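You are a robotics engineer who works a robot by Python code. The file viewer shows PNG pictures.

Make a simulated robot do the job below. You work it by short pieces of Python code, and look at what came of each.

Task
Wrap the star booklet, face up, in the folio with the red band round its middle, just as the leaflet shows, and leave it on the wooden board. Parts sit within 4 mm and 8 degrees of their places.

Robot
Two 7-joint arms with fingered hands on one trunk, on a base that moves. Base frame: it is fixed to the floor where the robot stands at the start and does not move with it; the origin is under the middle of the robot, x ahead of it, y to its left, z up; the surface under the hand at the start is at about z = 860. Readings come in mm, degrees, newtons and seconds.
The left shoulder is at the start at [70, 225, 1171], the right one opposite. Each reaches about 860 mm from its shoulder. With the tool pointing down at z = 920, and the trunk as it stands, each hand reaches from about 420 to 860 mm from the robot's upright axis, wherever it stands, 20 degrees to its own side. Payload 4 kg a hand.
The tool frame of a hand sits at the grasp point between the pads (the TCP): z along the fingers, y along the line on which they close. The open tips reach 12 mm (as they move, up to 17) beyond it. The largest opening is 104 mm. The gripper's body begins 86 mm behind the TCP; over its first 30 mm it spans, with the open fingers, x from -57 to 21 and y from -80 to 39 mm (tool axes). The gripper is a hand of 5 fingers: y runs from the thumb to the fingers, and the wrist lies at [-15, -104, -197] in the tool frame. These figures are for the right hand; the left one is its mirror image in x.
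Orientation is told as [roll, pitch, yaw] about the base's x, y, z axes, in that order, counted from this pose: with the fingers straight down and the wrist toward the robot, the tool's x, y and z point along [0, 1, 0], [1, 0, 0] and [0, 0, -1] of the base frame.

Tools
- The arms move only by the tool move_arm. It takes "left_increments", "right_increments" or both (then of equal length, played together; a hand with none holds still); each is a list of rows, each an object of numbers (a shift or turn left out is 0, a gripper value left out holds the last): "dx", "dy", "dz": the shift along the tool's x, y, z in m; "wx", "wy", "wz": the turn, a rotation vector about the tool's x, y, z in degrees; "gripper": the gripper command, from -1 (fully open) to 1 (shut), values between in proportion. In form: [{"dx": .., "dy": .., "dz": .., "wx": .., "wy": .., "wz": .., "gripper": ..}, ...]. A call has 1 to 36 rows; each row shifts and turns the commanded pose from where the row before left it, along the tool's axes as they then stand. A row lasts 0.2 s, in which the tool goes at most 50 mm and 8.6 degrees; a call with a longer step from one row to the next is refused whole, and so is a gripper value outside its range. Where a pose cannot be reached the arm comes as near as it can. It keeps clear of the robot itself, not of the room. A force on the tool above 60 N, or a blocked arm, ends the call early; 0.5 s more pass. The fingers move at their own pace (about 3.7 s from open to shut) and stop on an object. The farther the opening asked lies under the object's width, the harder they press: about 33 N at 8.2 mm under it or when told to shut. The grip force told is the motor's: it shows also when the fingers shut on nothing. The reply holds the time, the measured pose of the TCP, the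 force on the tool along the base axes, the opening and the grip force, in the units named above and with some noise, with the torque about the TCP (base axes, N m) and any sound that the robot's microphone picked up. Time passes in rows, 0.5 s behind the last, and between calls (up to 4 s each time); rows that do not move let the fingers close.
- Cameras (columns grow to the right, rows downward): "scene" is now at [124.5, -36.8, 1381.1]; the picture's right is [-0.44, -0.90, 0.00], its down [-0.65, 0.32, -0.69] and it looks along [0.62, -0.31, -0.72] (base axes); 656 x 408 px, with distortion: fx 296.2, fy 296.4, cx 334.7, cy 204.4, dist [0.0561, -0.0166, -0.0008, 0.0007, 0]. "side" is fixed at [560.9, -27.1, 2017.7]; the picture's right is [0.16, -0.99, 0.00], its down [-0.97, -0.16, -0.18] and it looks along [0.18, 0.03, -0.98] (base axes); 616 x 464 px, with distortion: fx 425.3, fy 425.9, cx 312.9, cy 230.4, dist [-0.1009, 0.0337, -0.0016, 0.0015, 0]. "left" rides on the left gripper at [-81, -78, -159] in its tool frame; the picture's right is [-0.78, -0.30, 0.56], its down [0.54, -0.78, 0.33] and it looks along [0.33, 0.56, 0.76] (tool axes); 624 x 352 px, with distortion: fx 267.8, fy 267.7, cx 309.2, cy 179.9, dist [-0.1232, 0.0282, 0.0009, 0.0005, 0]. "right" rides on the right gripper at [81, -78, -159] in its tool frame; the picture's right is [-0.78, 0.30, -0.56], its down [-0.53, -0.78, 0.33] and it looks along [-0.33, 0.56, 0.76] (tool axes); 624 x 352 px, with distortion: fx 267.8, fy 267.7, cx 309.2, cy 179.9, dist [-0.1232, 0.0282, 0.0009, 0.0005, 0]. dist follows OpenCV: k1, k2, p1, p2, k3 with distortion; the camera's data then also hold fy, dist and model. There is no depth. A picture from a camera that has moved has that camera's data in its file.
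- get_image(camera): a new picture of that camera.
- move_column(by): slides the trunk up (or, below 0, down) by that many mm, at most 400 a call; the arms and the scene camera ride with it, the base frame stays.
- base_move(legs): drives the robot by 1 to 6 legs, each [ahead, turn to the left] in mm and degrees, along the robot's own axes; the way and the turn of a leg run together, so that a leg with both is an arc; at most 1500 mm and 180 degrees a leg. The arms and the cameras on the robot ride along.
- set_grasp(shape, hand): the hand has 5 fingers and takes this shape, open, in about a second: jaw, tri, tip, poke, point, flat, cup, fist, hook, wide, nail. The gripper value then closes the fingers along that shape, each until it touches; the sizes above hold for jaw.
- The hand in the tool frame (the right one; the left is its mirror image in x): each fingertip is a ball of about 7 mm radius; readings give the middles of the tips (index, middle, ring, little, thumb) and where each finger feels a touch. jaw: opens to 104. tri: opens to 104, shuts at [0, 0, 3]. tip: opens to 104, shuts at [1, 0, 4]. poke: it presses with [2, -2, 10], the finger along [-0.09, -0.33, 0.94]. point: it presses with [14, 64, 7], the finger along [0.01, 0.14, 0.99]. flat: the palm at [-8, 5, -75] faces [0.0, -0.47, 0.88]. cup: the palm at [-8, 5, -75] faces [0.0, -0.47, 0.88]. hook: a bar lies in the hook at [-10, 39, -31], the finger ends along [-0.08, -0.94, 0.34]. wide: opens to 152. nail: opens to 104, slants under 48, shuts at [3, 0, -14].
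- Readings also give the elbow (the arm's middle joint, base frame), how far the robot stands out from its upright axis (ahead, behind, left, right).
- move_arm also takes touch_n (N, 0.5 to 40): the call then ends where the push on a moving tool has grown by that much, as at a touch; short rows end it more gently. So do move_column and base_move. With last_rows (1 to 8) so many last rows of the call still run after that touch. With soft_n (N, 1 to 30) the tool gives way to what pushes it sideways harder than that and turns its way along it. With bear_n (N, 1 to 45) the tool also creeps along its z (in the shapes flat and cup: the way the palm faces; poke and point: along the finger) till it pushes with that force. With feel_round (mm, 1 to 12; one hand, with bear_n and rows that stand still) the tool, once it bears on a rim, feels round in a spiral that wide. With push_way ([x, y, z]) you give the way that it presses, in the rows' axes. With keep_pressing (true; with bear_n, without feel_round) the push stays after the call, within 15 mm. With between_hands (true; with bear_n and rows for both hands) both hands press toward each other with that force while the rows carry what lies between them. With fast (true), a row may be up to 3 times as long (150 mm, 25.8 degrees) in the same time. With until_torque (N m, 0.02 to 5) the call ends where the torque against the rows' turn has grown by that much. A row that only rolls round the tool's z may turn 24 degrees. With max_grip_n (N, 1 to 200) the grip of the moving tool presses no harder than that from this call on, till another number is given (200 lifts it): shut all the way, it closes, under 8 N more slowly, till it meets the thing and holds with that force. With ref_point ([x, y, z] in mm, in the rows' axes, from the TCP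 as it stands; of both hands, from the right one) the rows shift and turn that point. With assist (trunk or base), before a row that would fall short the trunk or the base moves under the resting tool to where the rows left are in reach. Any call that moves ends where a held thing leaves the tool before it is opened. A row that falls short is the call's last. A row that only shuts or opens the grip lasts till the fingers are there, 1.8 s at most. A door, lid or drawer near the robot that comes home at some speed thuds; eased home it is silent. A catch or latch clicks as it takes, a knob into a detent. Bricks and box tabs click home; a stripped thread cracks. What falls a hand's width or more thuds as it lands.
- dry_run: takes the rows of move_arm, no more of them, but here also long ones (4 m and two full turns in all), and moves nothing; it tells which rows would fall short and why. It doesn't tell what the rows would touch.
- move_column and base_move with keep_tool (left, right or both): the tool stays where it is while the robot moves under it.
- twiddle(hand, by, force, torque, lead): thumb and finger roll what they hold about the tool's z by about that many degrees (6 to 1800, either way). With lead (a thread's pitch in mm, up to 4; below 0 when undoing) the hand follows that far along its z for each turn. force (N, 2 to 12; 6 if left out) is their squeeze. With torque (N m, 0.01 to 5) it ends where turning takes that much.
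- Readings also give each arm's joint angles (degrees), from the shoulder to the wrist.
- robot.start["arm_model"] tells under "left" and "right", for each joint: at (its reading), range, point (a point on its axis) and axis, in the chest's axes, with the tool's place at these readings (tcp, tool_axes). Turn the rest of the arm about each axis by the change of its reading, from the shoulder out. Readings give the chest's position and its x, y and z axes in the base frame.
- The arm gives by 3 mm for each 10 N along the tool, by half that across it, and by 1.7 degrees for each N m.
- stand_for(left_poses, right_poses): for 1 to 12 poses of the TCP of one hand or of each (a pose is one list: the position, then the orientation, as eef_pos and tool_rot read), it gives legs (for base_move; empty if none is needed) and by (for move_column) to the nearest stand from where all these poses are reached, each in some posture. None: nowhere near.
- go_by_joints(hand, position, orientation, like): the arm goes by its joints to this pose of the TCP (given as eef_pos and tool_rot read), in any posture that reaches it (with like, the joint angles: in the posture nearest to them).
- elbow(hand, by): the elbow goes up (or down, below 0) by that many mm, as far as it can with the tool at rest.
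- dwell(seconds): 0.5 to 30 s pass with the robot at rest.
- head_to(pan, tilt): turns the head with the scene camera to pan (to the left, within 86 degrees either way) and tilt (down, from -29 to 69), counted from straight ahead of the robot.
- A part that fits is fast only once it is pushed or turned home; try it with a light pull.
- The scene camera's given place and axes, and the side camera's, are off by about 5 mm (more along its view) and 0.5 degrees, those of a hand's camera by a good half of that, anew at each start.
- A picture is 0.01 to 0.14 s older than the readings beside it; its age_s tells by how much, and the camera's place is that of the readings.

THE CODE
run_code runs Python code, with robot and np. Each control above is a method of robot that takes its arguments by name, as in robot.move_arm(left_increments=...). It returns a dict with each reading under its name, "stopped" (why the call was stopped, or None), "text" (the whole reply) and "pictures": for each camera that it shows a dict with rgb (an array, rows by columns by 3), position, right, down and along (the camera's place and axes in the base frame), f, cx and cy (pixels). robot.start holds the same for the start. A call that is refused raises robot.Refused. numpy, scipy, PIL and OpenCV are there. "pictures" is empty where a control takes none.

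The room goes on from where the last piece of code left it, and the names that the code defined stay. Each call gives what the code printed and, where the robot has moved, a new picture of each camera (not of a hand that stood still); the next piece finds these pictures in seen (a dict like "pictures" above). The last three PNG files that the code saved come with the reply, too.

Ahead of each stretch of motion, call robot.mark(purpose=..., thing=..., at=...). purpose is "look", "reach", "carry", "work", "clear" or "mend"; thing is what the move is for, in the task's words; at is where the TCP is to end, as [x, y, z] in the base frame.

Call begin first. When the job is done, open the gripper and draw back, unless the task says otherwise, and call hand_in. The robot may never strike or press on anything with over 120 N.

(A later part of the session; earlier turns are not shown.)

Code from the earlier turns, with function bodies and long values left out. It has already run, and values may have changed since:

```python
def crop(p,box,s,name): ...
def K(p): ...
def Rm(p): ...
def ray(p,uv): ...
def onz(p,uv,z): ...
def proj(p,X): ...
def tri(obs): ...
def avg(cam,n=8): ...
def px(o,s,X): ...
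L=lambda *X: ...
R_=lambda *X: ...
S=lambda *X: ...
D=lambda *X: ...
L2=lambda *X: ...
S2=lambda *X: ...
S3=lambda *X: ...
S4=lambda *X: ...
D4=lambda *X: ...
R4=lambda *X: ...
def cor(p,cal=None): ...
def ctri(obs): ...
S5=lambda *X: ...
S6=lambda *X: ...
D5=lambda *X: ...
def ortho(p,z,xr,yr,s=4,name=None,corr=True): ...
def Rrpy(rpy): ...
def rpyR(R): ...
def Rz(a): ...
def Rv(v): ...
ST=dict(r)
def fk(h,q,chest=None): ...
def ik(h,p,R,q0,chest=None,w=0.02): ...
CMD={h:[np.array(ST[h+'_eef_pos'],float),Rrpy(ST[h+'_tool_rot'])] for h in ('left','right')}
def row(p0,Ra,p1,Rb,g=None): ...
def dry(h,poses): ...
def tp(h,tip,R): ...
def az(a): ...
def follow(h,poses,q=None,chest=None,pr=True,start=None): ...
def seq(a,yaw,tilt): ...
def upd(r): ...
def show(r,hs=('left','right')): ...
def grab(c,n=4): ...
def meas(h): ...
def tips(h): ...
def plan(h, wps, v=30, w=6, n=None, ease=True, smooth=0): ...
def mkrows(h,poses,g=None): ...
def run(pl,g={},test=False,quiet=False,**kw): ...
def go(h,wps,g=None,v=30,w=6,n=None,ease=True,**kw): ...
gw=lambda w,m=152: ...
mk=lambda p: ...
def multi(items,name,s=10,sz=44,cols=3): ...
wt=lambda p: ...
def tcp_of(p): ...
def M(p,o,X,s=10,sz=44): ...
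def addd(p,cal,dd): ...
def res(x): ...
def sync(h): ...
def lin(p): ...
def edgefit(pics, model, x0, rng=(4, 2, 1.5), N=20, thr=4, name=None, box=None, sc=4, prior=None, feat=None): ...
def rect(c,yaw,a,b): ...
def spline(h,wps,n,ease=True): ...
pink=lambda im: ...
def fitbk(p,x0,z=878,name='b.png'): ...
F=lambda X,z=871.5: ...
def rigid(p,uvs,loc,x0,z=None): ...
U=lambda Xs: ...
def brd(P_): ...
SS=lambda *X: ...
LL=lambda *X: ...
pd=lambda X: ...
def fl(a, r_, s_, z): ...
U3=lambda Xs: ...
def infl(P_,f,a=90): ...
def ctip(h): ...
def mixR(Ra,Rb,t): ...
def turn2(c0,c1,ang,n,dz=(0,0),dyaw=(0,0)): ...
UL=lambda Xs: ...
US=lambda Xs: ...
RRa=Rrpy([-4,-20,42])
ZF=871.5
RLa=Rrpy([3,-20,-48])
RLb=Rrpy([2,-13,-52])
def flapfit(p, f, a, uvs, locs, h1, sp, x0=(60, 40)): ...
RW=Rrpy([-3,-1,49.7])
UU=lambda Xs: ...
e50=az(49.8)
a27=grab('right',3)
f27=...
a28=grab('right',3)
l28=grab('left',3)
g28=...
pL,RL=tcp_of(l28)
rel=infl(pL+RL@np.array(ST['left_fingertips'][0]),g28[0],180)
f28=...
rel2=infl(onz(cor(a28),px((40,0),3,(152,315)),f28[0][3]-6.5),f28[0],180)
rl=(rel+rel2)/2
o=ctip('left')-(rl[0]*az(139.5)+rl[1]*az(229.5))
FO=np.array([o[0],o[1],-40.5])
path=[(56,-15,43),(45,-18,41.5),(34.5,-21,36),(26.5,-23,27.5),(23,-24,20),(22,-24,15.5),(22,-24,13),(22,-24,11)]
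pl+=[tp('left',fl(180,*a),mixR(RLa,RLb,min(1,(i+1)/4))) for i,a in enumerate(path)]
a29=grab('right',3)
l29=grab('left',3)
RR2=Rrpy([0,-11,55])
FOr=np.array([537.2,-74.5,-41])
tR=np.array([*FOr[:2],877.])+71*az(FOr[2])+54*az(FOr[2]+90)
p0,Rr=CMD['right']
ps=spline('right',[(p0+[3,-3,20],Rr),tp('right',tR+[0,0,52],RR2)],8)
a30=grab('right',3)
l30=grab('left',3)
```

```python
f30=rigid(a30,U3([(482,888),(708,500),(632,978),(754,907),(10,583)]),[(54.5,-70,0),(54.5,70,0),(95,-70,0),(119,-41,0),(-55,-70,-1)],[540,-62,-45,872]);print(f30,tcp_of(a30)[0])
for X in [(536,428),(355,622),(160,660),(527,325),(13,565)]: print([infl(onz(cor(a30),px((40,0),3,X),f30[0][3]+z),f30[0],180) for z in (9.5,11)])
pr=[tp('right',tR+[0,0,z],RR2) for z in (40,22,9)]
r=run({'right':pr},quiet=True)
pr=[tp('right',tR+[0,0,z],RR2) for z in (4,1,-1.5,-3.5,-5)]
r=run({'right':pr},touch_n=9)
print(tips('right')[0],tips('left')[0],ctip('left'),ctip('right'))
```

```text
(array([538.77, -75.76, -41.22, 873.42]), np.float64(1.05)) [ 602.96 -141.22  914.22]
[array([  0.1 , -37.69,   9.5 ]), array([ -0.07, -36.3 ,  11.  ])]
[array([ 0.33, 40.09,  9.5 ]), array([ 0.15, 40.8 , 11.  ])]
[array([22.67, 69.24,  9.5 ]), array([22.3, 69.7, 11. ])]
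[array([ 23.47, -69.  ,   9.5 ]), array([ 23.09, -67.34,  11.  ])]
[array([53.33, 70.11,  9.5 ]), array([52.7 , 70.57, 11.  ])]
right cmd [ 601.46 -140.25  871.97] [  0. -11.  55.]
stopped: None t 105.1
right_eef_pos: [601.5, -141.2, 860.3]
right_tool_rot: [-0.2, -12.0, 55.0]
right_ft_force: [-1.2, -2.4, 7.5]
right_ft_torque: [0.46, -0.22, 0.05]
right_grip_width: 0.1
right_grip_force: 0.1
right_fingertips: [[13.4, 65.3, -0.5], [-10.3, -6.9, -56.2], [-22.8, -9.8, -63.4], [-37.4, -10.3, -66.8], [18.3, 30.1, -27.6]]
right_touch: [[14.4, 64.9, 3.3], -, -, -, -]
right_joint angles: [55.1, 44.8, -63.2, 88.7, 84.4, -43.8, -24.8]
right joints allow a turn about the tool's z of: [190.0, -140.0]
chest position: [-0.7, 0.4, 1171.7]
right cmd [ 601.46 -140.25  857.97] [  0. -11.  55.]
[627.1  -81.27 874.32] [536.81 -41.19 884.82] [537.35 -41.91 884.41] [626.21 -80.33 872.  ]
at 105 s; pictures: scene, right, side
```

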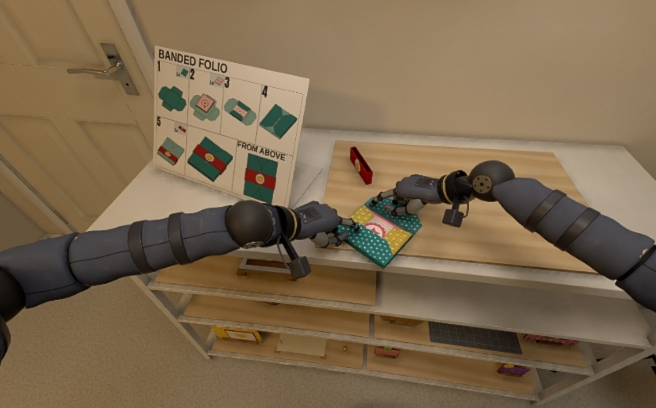

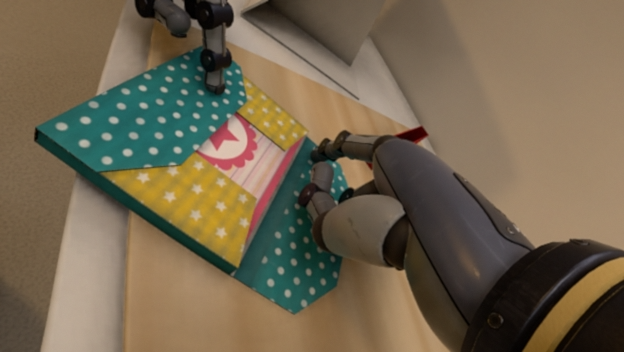

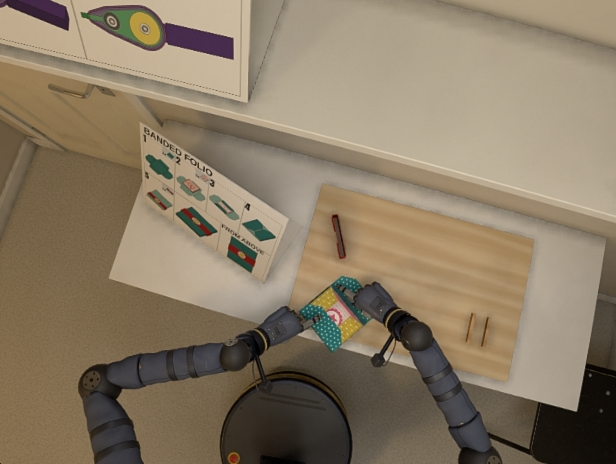

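```python
pl=turn2((537.5,-75.5),(530,15),-97,24,dz=(0,0.4),dyaw=(-2,-5))
robot.mark(purpose="work",thing="folio",at=[float(a) for a in pl['right'][-1][0]])
if run(pl,test=True): r=run(pl)
print(tips('right')[0],tips('left')[0],ctip('left'),ctip('right'))
a31=grab('right',3);l31=grab('left',3);sc=grab('scene',4)
crop(a31,(100,0,420,300),3.5,'c.png');crop(l31,(220,30,560,330),3.5,'a.png');crop(sc,(260,175,410,295),8,'b.png')
```

```text
every row is in reach
stopped: None t 110.4
left_eef_pos: [535.8, 69.1, 871.8]
left_tool_rot: [1.6, -13.8, -53.6]
left_ft_force: [-2.8, 0.7, 4.4]
left_ft_torque: [-0.26, -0.14, -0.13]
left_grip_width: 0.1
left_grip_force: 0.1
left_fingertips: [[-13.1, 62.8, -0.5], [9.3, -6.9, -57.4], [24.7, -10.6, -63.0], [37.0, -9.0, -66.8], [-17.7, 30.5, -27.5]]
left_touch: [[-13.1, 61.4, 4.8], -, -, -, -]
left_joint angles: [67.0, 47.1, -85.1, 107.5, 59.0, -33.4, 14.1]
right_eef_pos: [488.0, -134.0, 862.3]
right_tool_rot: [0.0, -12.1, 49.8]
right_ft_force: [5.1, -1.9, 8.3]
right_ft_torque: [0.47, -0.19, -0.33]
right_grip_width: 96.0
right_grip_force: 0.0
right_fingertips: [[14.1, 62.0, -0.3], [-10.3, -6.9, -56.2], [-22.8, -9.8, -63.4], [-37.4, -10.3, -66.8], [18.3, 30.1, -27.6]]
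right_touch: [[14.4, 60.4, 3.8], -, -, -, -]
right_joint angles: [46.2, 57.8, -64.0, 117.5, 59.5, -40.3, 7.4]
left joints allow a turn about the tool's z of: [10.0, -150.0]
right joints allow a turn about the tool's z of: [140.0, -190.0]
chest position: [-0.6, 0.0, 1171.9]
left cmd [537.35  69.8  867.9 ] [  1.6 -13.6 -53.4]
right cmd [ 484.52 -130.    858.37] [ -0. -11.  50.]
[516.32 -78.64 875.59] [561.42  12.26 886.91] [563.36  11.05 884.41] [514.4  -72.46 872.4 ]
at 110 s; pictures: scene, right, left, side, c.png, a.png, b.png
```

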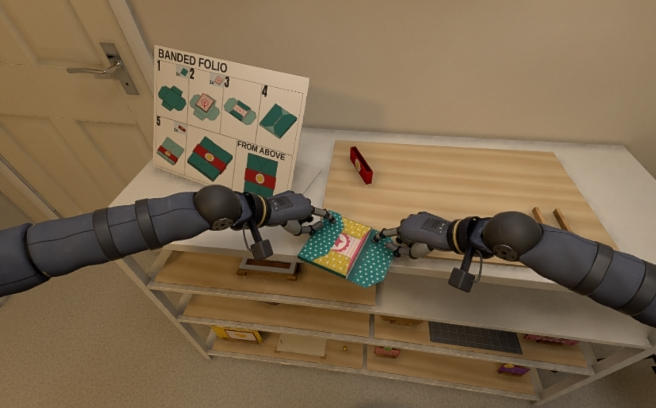

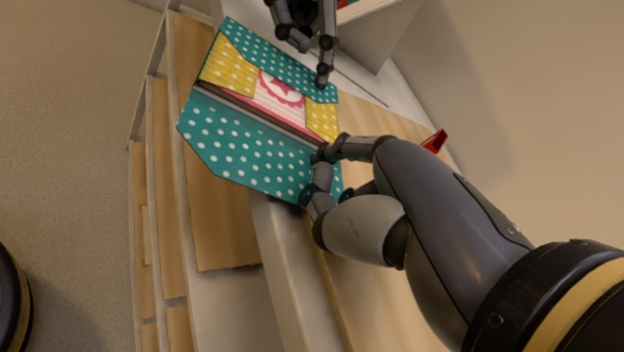

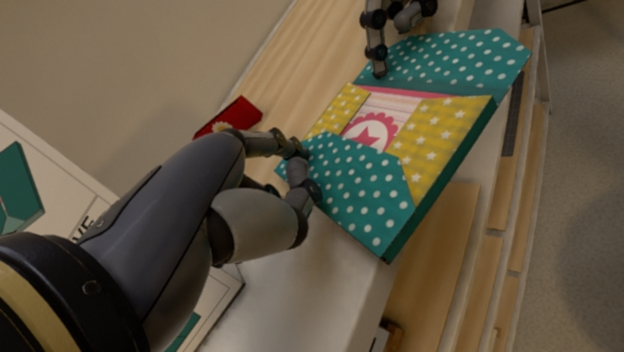

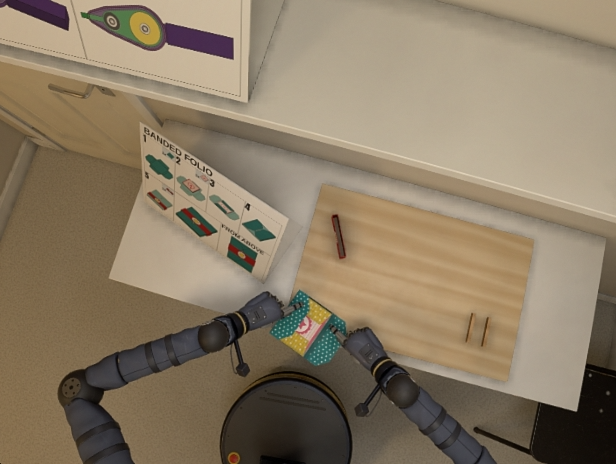

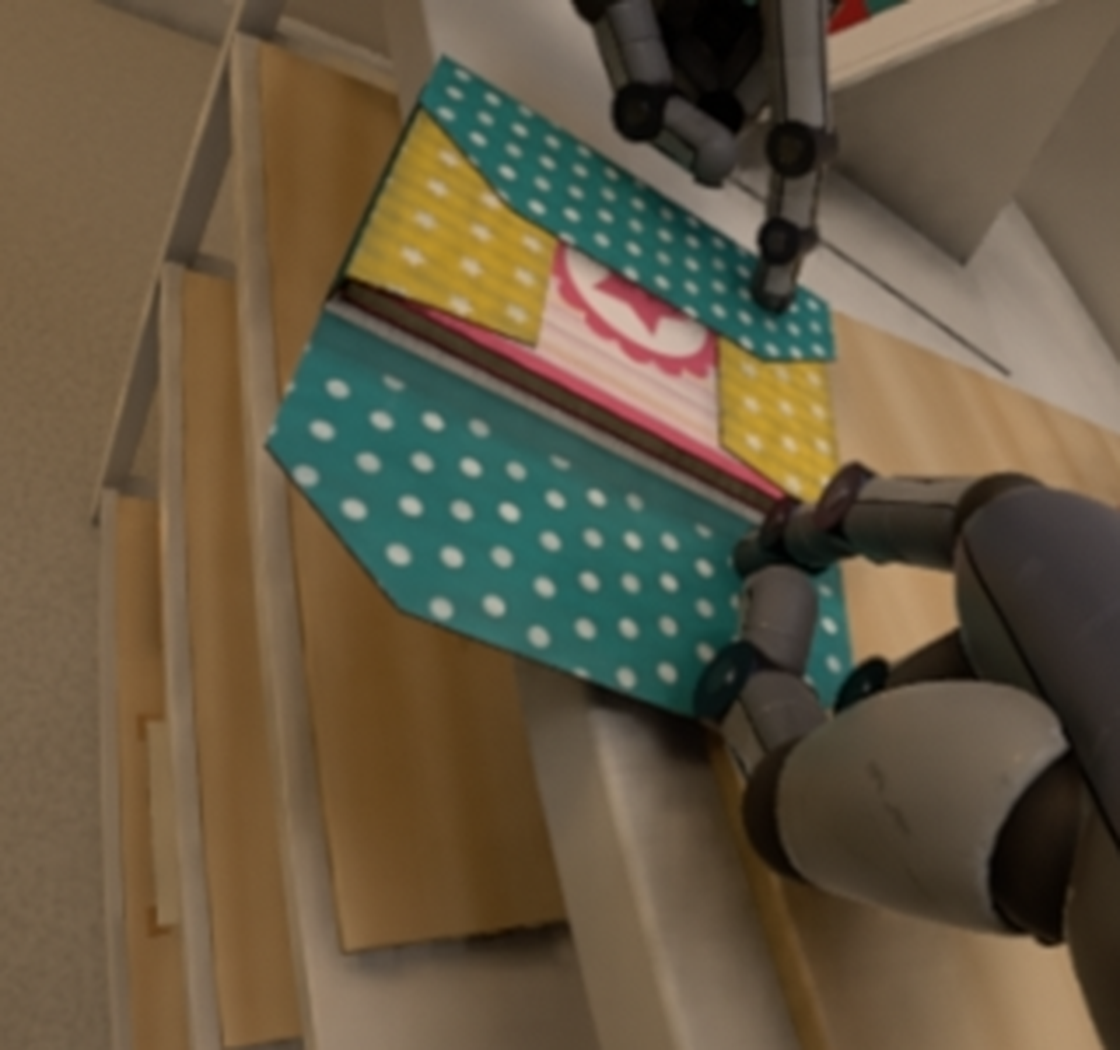

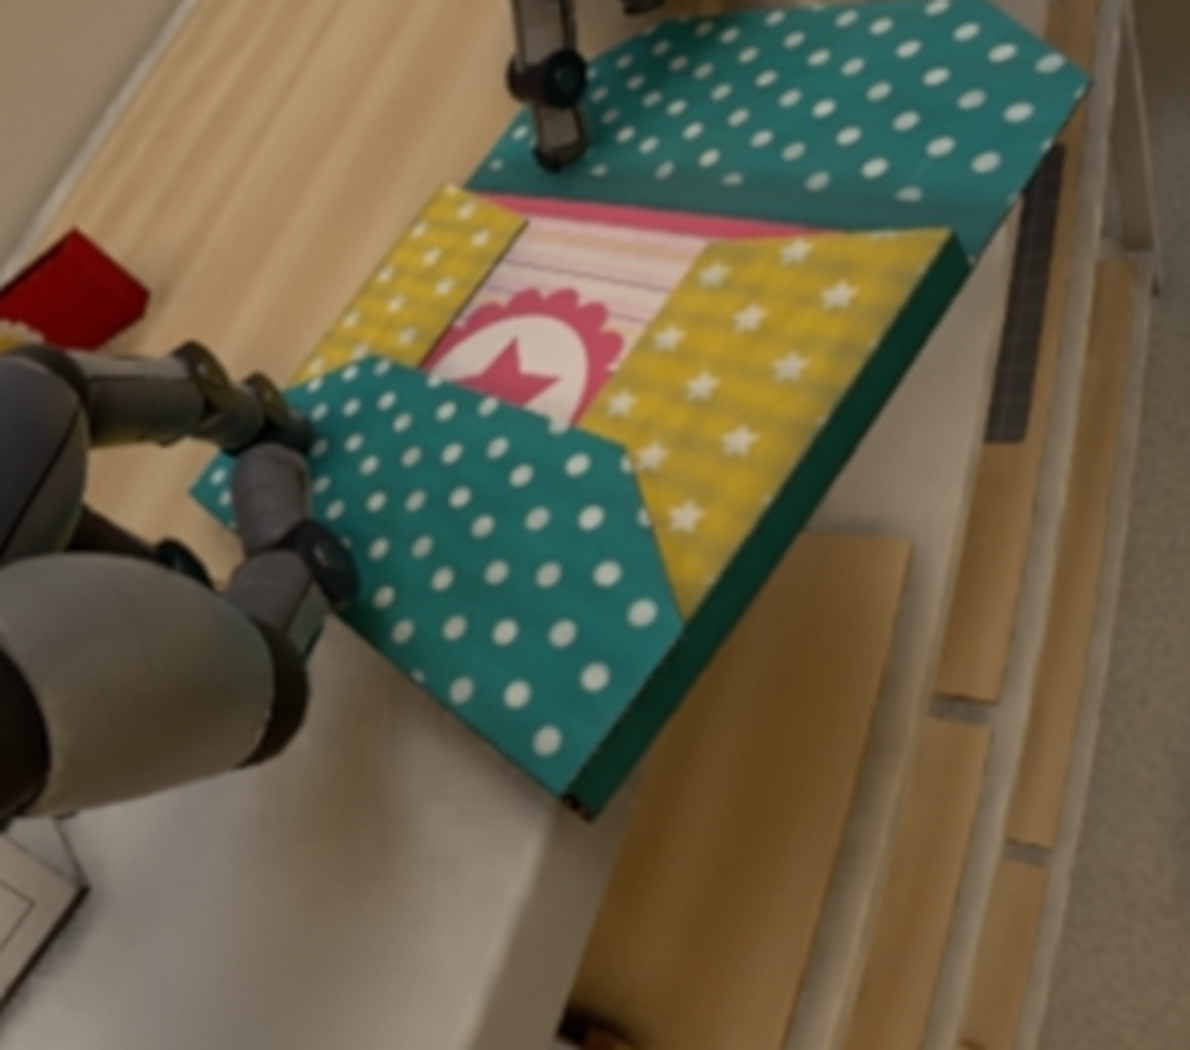

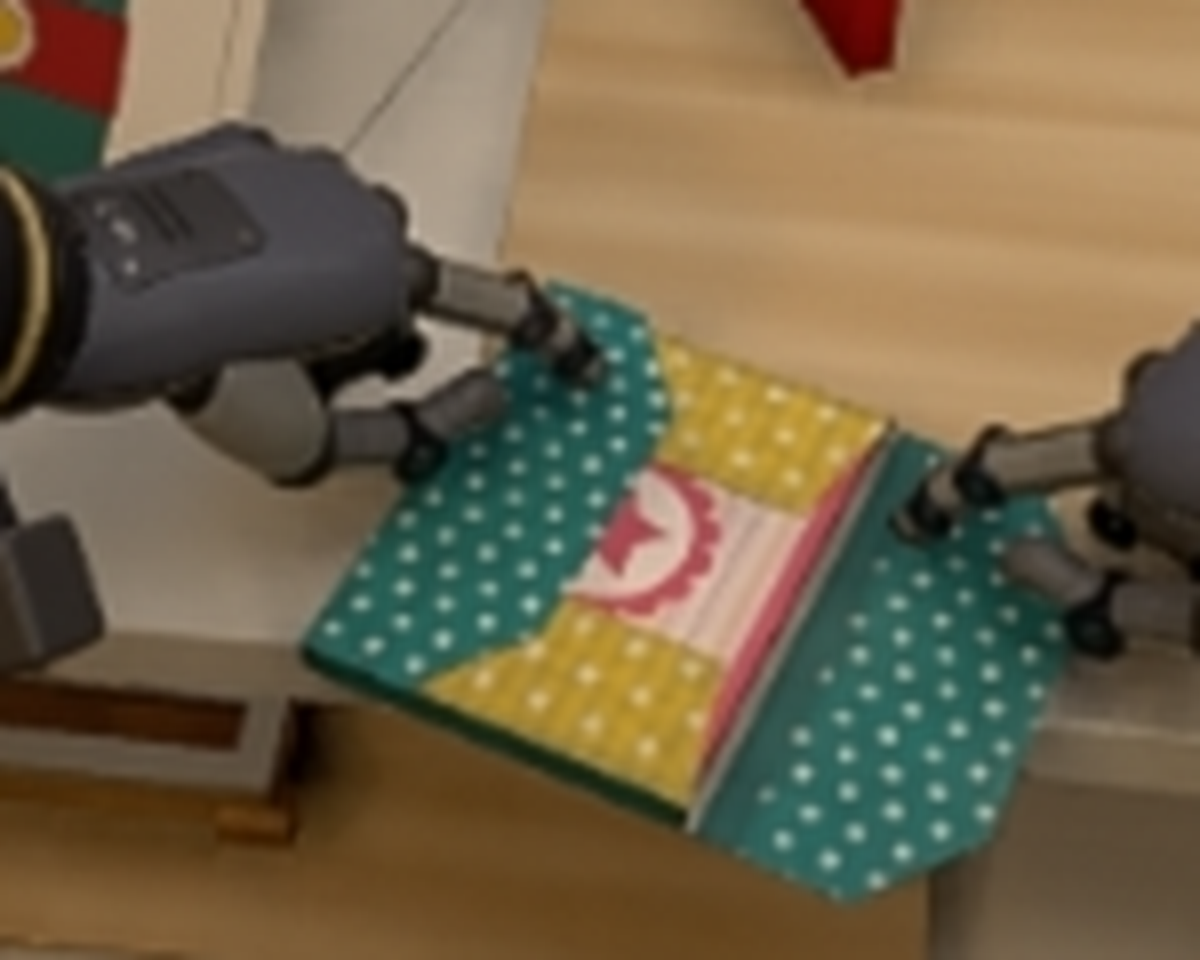

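```python
UA=lambda Xs:[px((100,0),3.5,X) for X in Xs];UB=lambda Xs:[px((220,30),3.5,X) for X in Xs];US=lambda Xs:[px((260,175),8,X) for X in Xs]
f31=rigid(a31,UA([(327,307),(265,445),(399,609),(443,53),(836,361),(420,103)]),[(54.5,-70,0),(95,-70,0),(119,-41,0),(-53.5,-70,11),(-23.5,70,10.3),(-23.5,-70,10.3)],[520,0,-120,872]);print(f31,tcp_of(a31)[0]-ST['right_eef_pos'])
g31=rigid(l31,UB([(974,260),(1091,76),(566,793),(188,492),(684,625)]),[(54.5,-70,0),(95,-70,0),(-53.5,-70,11),(-53.5,70,11),(-23.5,-70,10.3)],[520,0,-120,872]);print(g31,tcp_of(l31)[0]-ST['left_eef_pos'])
s31=rigid(sc,US([(691,832),(846,905),(990,845),(902,430),(549,280),(302,645)]),[(54.5,-70,0),(95,-70,0),(119,-41,0),(54.5,70,0),(-53.5,70,11),(-53.5,-70,11)],[520,0,-120],z=871.5);print(s31)
print(brd([*s31[0][:2],0]))
for X in [(590,700),(685,1045)]: print('edge',infl(onz(cor(a31),px((100,0),3.5,X),f31[0][3]-7),f31[0],0))
print(infl(tips('right')[0],f31[0],0),infl(tips('left')[0],f31[0],180),brd(tips('left')[0]),brd(tips('right')[0]))
```

```text
(array([ 514.08,    0.59, -115.44,  870.59]), np.float64(0.89)) [ 1.49 -0.22 -0.24]
(array([ 513.5 ,    5.43, -115.16,  872.39]), np.float64(1.01)) [ 3.15  0.98 -0.85]
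(array([ 512.38,    1.58, -115.36]), np.float64(0.43))
[ 11.1 -45.5]
edge [118.29   1.12  -7.  ]
edge [180.79  23.66  -7.  ]
[70.59 36.06  5.  ] [ 30.87 -37.73  16.32] [ 58.8 -29.9] [  23.3 -124.9]
at 110 s; pictures: none, as the robot has not moved
```

```python
FO=np.array([512.7,0.8,-115.8]);ZF=871.5
robot.mark(purpose="reach",thing="folio's second big flap",at=[float(a) for a in tp('right',fl(0,133,-24,-8),RRa)[0]])
t0=ctip('right');Rr=CMD['right'][1]
pr=spline('right',[tp('right',t0+[1,-5,17],Rr),tp('right',fl(0,112,0,28),mixR(Rr,RRa,.6)),tp('right',fl(0,138,-23,14),RRa),tp('right',fl(0,133,-25,-7),RRa)],10)
if run({'right':pr},test=True): r=run({'right':pr})
a32=grab('right',3);l32=grab('left',3);sc=grab('scene',4)
crop(a32,(180,0,420,240),4,'c.png');crop(l32,(220,0,600,300),3,'a.png')
```

```text
every row is in reach
stopped: None t 112.8
right_eef_pos: [395.6, -161.9, 839.2]
right_tool_rot: [-4.2, -19.6, 42.2]
right_ft_force: [0.3, -1.1, 0.3]
right_ft_torque: [-0.02, 0.02, -0.04]
right_grip_width: 96.0
right_grip_force: 0.1
right_fingertips: [[14.1, 62.0, -0.3], [-10.3, -6.9, -56.2], [-22.8, -9.8, -63.4], [-37.4, -10.3, -66.8], [18.3, 30.1, -27.6]]
right_joint angles: [16.4, 71.0, -54.4, 135.9, 11.4, -31.4, 42.9]
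right joints allow a turn about the tool's z of: [120.0, -20.0]
chest position: [-0.2, 0.1, 1171.9]
right cmd [ 396.73 -159.18  841.67] [ -4. -20.  42.]
at 113 s; pictures: scene, right, left, side, c.png, a.png
```

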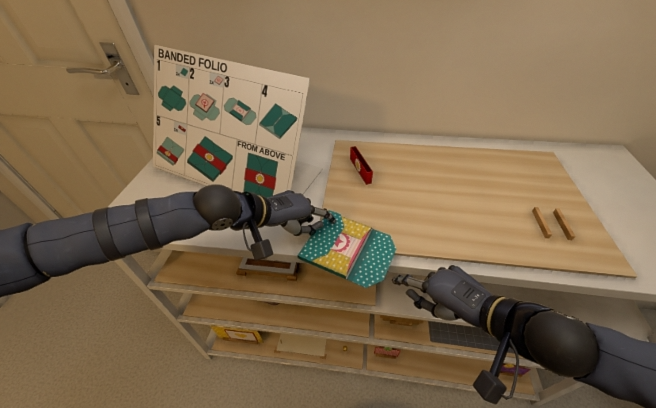

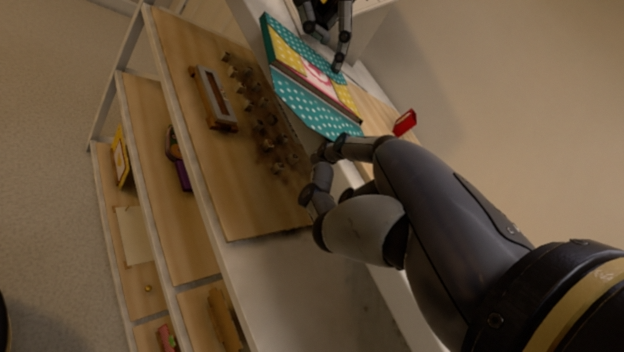

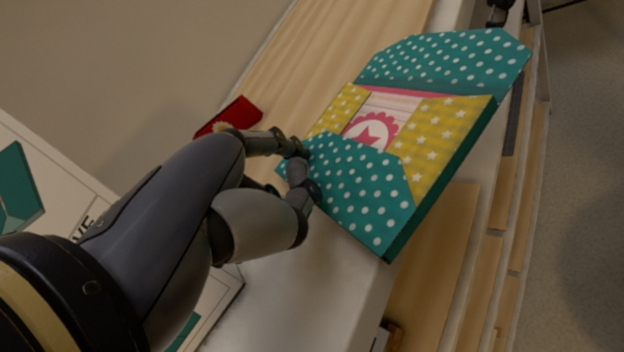

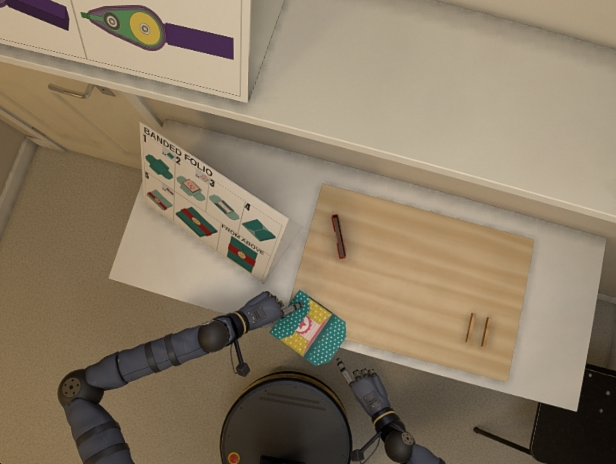

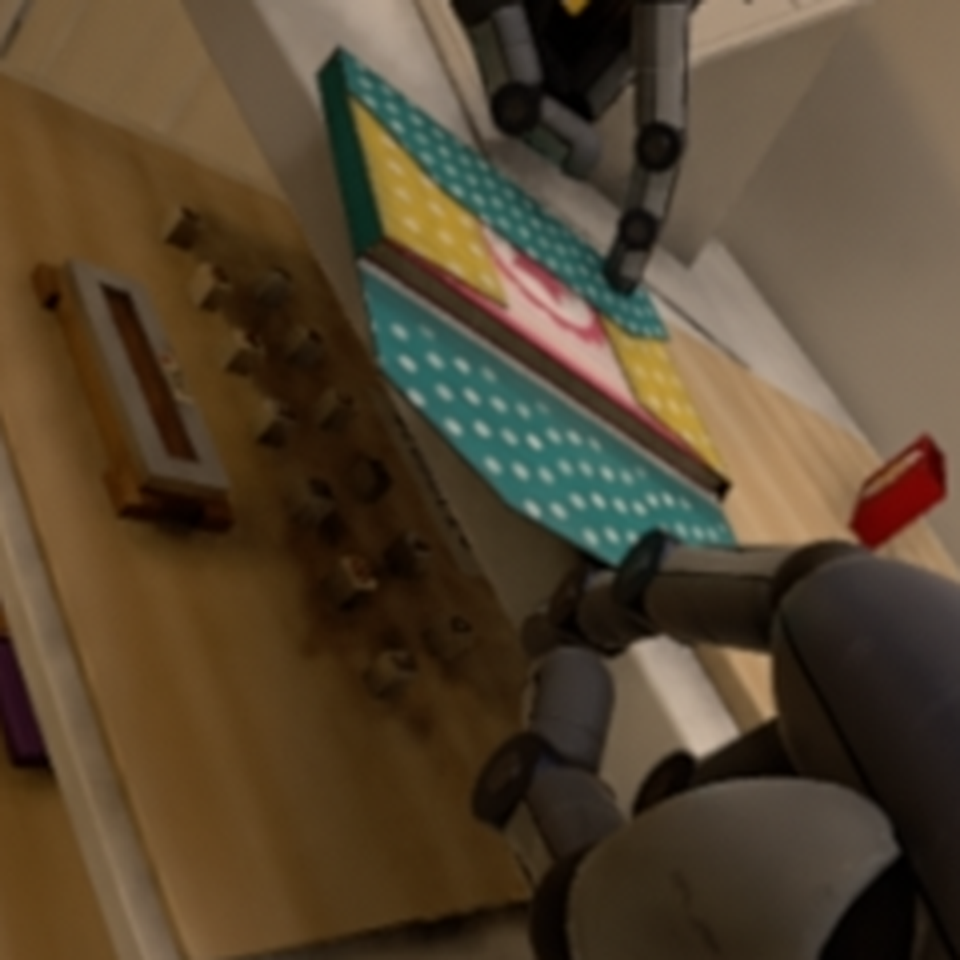

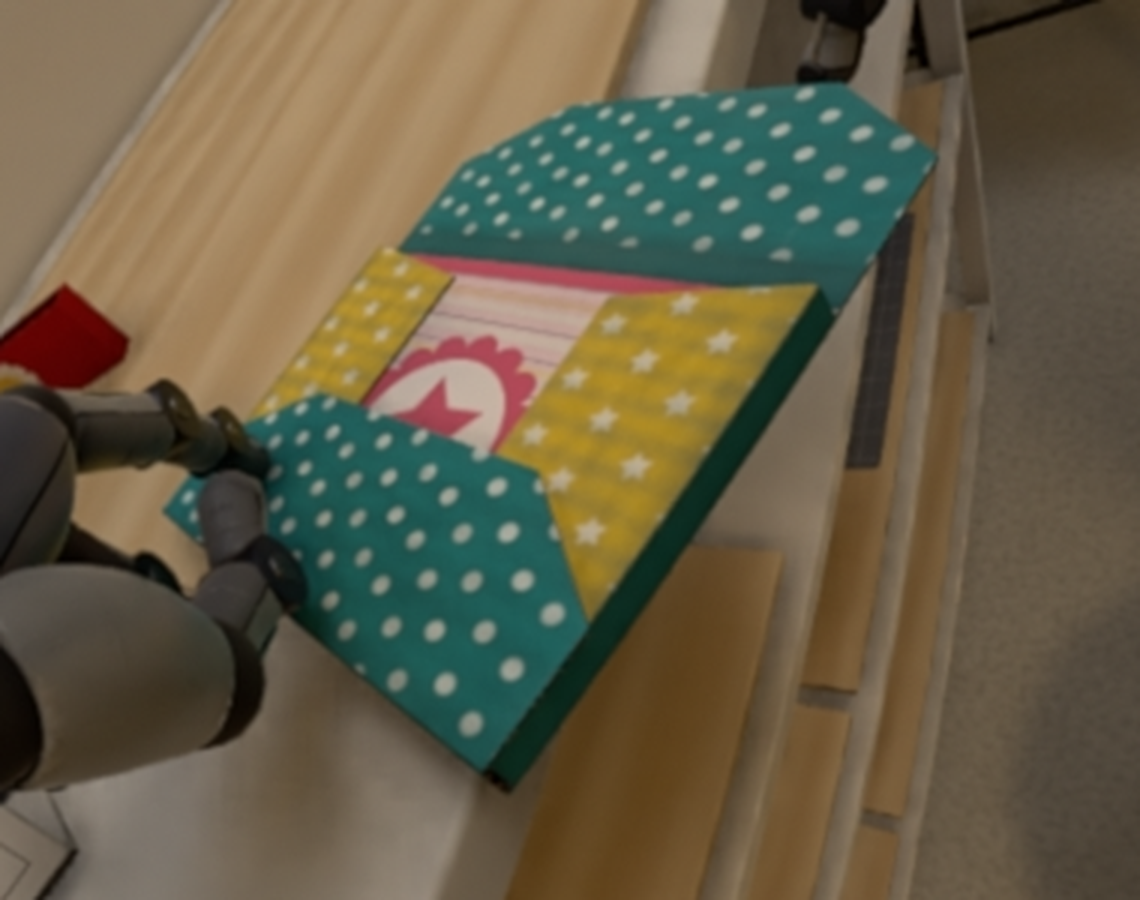

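```python
UU=lambda Xs:[px((180,0),4,X) for X in Xs]
f32=rigid(a32,UU([(360,268),(380,370),(505,505),(338,45),(669,339),(722,510)]),[(54.5,-70,0),(95,-70,0),(119,-41,0),(-53.5,-70,11),(-23.5,70,10.3),(54.5,70,0)],[520,0,-120,872]);print(f32)
pR,RR=tcp_of(a32);rel=infl(pR+RR@np.array(ST['right_fingertips'][0]),f32[0],0);print(rel,infl(tips('right')[0],[*FO,870],0))
rl=(rel+infl(tips('right')[0],[*FO,870],0))/2
o=ctip('right')-(rl[0]*az(FO[2])+rl[1]*az(FO[2]+90)+[0,0,rl[2]]);FO=np.array([o[0],o[1],FO[2]]);ZF=o[2]+1.5;print(FO,ZF)
assert abs(rel[0]-rl[0])<2.5
RRb=Rrpy([-2,-13,55])
robot.mark(purpose="work",thing="folio's second big flap",at=[float(a) for a in tp('right',fl(0,20,32,13),RRb)[0]])
path=[(132,-24,-13),(126,-23,-16.5),(119.7,-22,-17.5),(119.7,-22,-12),(119.3,-21,-6),(118.5,-20,1),(116.5,-18,8),(113.5,-15,15),(109,-12,22),(103,-8,28),(95,-4,34),(86,1,38),(76,6,41),(66,11,42)]
pr=[tp('right',fl(0,*a),RRa) for a in path]
path=[(56,16,43),(45,21,41.5),(34.5,26,36),(26,30,27.5),(22,32,20),(21,32,15.5),(21,32,13),(21,32,11)]
pr+=[tp('right',fl(0,*a),mixR(RRa,RRb,min(1,(i+1)/4))) for i,a in enumerate(path)]
if run({'right':pr},test=True): r=run({'right':pr},touch_n=8)
print(infl(tips('right')[0],[*FO,ZF],0))
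a33=grab('right',4);l33=grab('left',4);sc=grab('scene',4)
crop(a33,(160,0,420,240),4.5,'c.png');crop(l33,(250,50,550,290),4,'a.png')
```

```text
(array([ 513.4 ,    1.94, -115.34,  870.78]), np.float64(0.71))
[139.92 -25.66  -9.85] [137.79 -25.7  -10.69]
[ 515.86    5.77 -115.8 ] 876.2710018428338
every row is in reach
stopped: None t 120.8
right_eef_pos: [510.5, -88.2, 870.4]
right_tool_rot: [-1.9, -13.2, 55.1]
right_ft_force: [-0.7, -0.1, 3.1]
right_ft_torque: [0.17, -0.08, 0.02]
right_grip_width: 96.0
right_grip_force: 0.0
right_fingertips: [[14.5, 62.8, -0.9], [-10.3, -6.9, -56.2], [-22.8, -9.8, -63.4], [-37.4, -10.3, -66.8], [18.3, 30.1, -27.6]]
right_touch: [[13.4, 61.6, 5.2], -, -, -, -]
right_joint angles: [52.5, 50.1, -68.2, 112.7, 60.4, -41.4, 4.4]
right joints allow a turn about the tool's z of: [100.0, -180.0]
chest position: [-0.4, -0.1, 1172.0]
right cmd [511.06 -86.67 871.52] [ -2. -13.  55.]
[24.37 31.39  8.88]
at 121 s; pictures: scene, right, side, c.png, a.png
```

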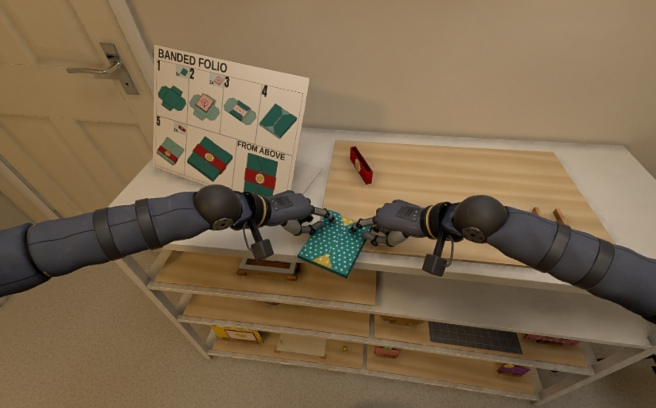

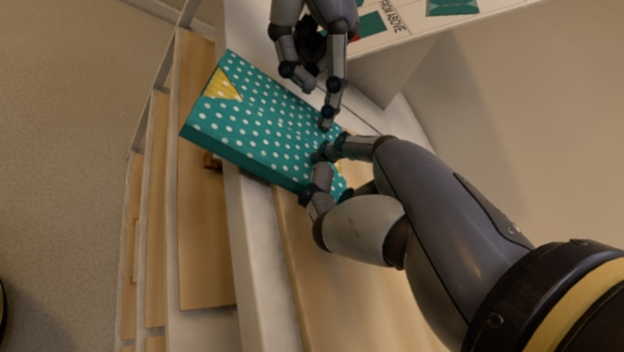

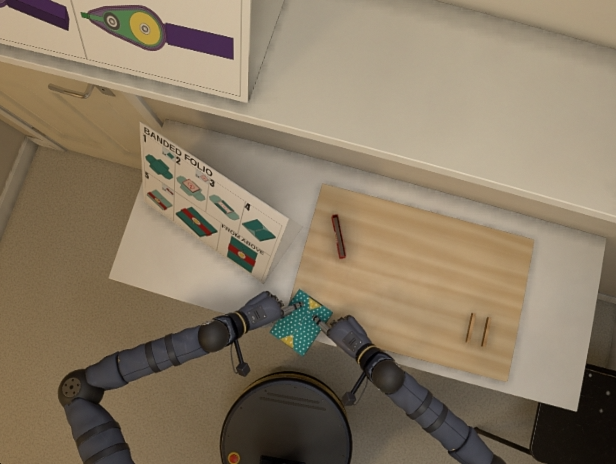

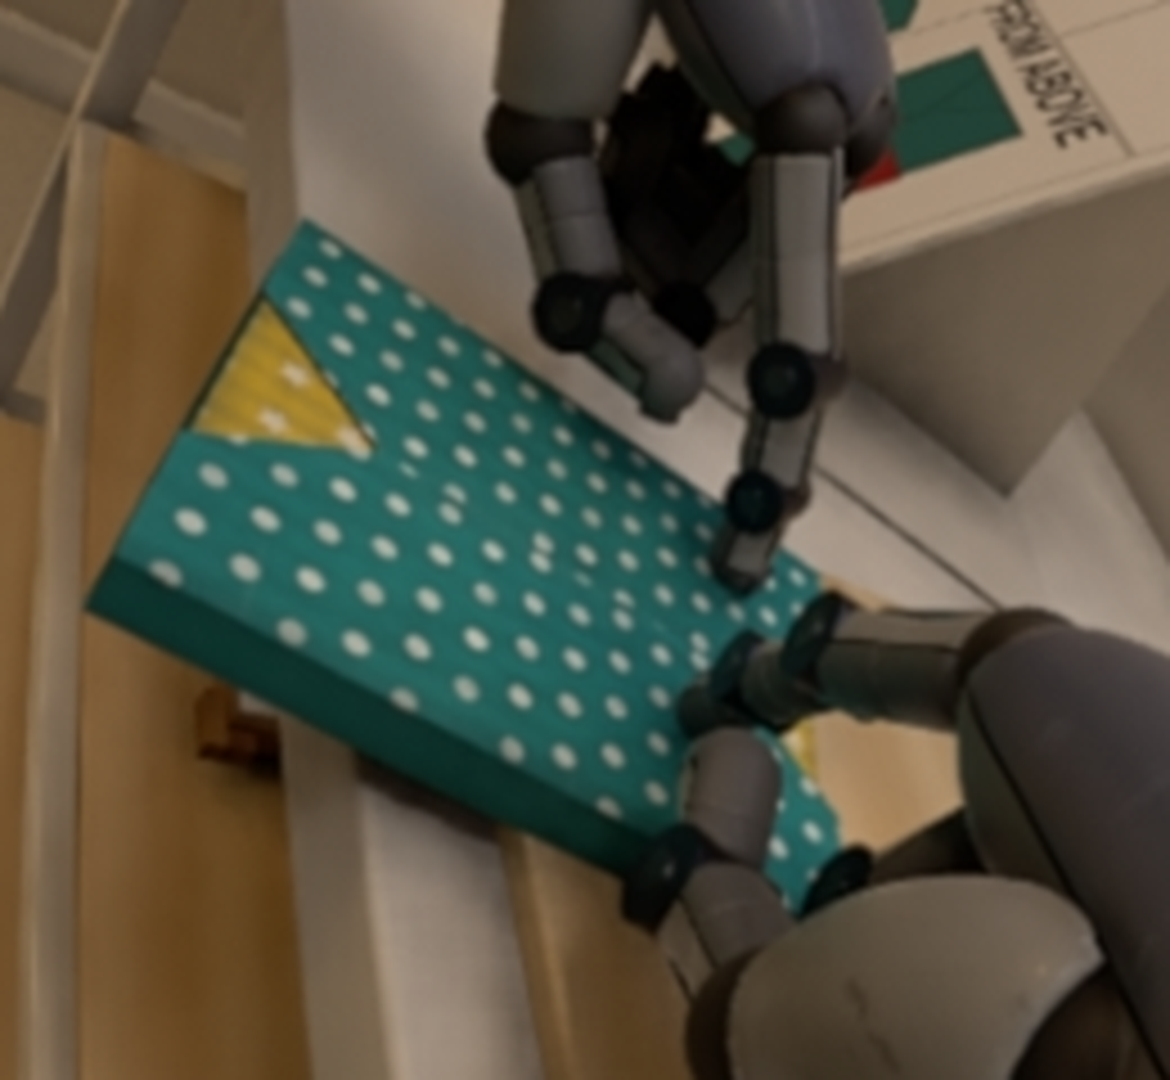

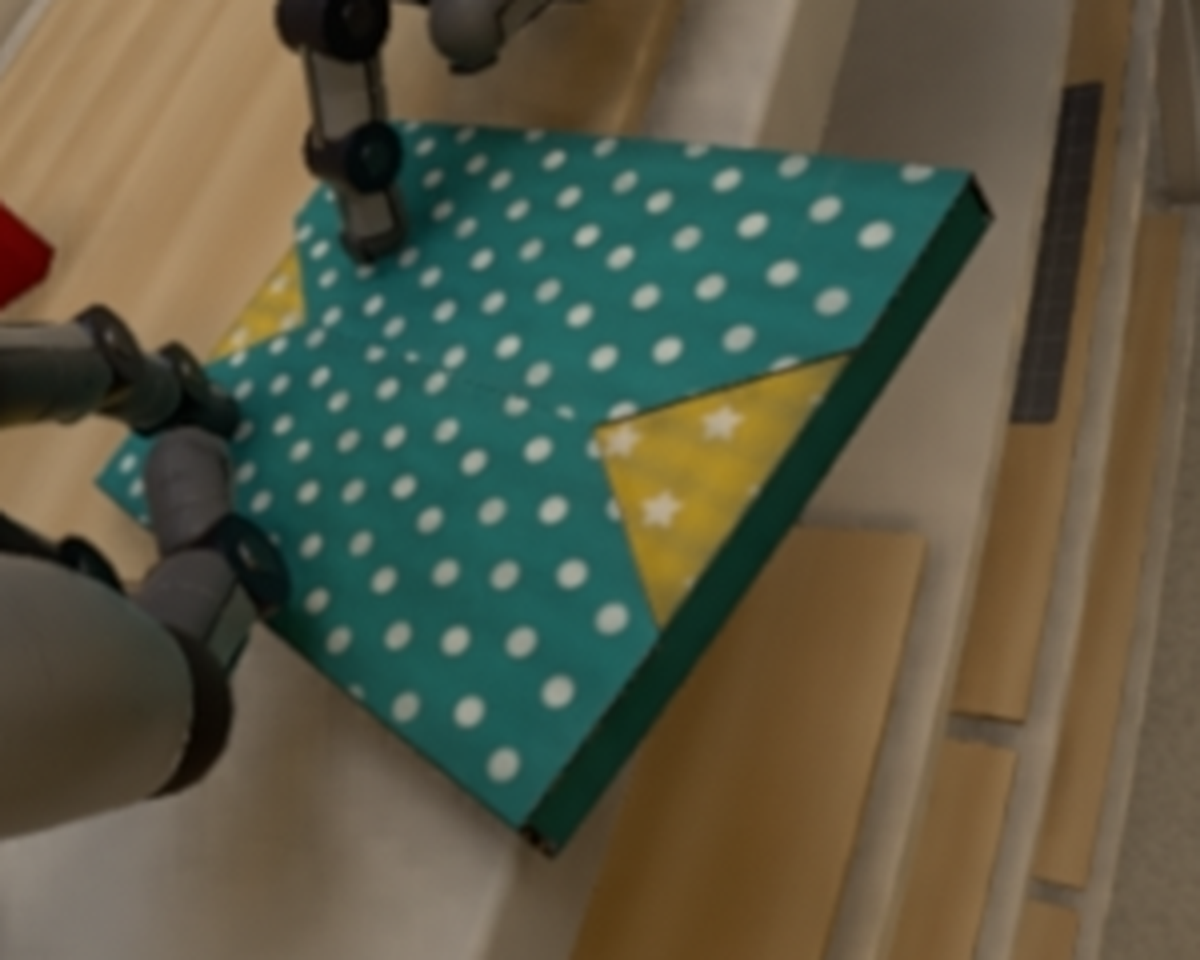

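```python
a33=grab('right',10);l33=grab('left',10)
multi([(l33,(395,155)),(l33,(335,128)),(a33,(245,100)),(l33,(490,100)),(l33,(385,255)),(a33,(190,125))],'a.png',s=12,sz=40)
def Lh(p,yaw): return (np.array(p,float),Rrpy([5,0,yaw]))
for Cc,hd in (((513,2),65),((528,14),45),((535,22),35)):
    e=az(hd+90);Cc=np.array([*Cc,881.])
    ps=[Lh([700,-30,881],20),Lh([700,-30,930],20),Lh(Cc+100*e+[0,0,50],hd),Lh(Cc+100*e,hd),Lh(Cc,hd),Lh(Cc-110*e,hd)]
    print(hd);follow('left',ps)
for hd in (90,100,110):
    follow('right',[tp('right',[548,-12,885],Rrpy([0,-18,hd]))])
```

```text
65
[700. -30. 881.] [ 76. -10. -79.  40.  34. -79.  71.] 0.0 elb [ 383.  151. 1098.] wr [ 603.  -68. 1079.]
[700. -30. 930.] [ 81.  -8. -79.  43.  39. -83.  70.] 0.0 elb [ 390.  158. 1125.] wr [ 603.  -68. 1128.]
[422.  44. 931.] [ 113.    1. -120.  106.   98.  -94.  159.] 0.0 elb [ 378.  213. 1291.] wr [ 380.  -51. 1129.]
[422.  44. 881.] [ 106.   -1. -123.  104.   93.  -91.  162.] 0.0 elb [ 389.  205. 1255.] wr [ 380.  -51. 1079.]
[513.   2. 881.] [ 100.   -6. -120.   79.   89.  -95.  145.] 0.0 elb [ 393.  173. 1218.] wr [ 471.  -94. 1079.]
[613. -44. 881.] [  86.  -21. -110.   31.   73.  -99.  116.] 0.1 elb [ 368.   87. 1143.] wr [ 570. -140. 1079.]
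45
[700. -30. 881.] [ 76. -10. -79.  40.  34. -79.  71.] 0.0 elb [ 383.  151. 1098.] wr [ 603.  -68. 1079.]
[700. -30. 930.] [ 81.  -8. -79.  43.  39. -83.  70.] 0.0 elb [ 390.  158. 1125.] wr [ 603.  -68. 1128.]
[457.  85. 931.] [ 108.   14. -116.  113.   78.  -95.  140.] 0.0 elb [ 381.  289. 1263.] wr [ 385.    9. 1129.]
[457.  85. 881.] [ 102.   13. -120.  112.   72.  -93.  143.] 0.0 elb [ 390.  281. 1229.] wr [ 385.    9. 1079.]
[528.  14. 881.] [  98.    1. -116.   88.   74.  -92.  131.] 0.0 elb [ 398.  214. 1210.] wr [ 456.  -61. 1079.]
[606. -64. 881.] [  88.  -15. -109.   50.   67.  -93.  111.] 0.0 elb [ 383.  122. 1155.] wr [ 533. -139. 1079.]
35
[700. -30. 881.] [ 76. -10. -79.  40.  34. -79.  71.] 0.0 elb [ 383.  151. 1098.] wr [ 603.  -68. 1079.]
[700. -30. 930.] [ 81.  -8. -79.  43.  39. -83.  70.] 0.0 elb [ 390.  158. 1125.] wr [ 603.  -68. 1128.]
[478. 104. 931.] [ 104.   22. -113.  116.   68.  -95.  128.] 0.0 elb [ 375.  331. 1241.] wr [ 393.   42. 1129.]
[478. 104. 881.] [  99.   20. -117.  114.   62.  -92.  131.] 0.0 elb [ 383.  323. 1211.] wr [ 393.   42. 1079.]
[535.  22. 881.] [  96.    6. -114.   92.   66.  -90.  123.] 0.0 elb [ 398.  242. 1200.] wr [ 451.  -40. 1079.]
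[598. -68. 881.] [  89.  -11. -108.   59.   64.  -90.  108.] 0.0 elb [ 389.  143. 1159.] wr [ 514. -130. 1079.]
[562. -73. 863.] [ 54.  33. -56.  76. 107. -65. -67.] 0.0 elb [ 308. -389. 1012.] wr [ 577. -233. 1019.]
[572. -70. 863.] [ 58.  26. -57.  63. 110. -76. -78.] 0.0 elb [ 333. -356. 1022.] wr [ 615. -225. 1019.]
[582. -65. 863.] [ 63.  18. -59.  48. 112. -87. -90.] 0.0 elb [ 359. -313. 1039.] wr [ 651. -210. 1019.]
at 121 s; pictures: a.png
```

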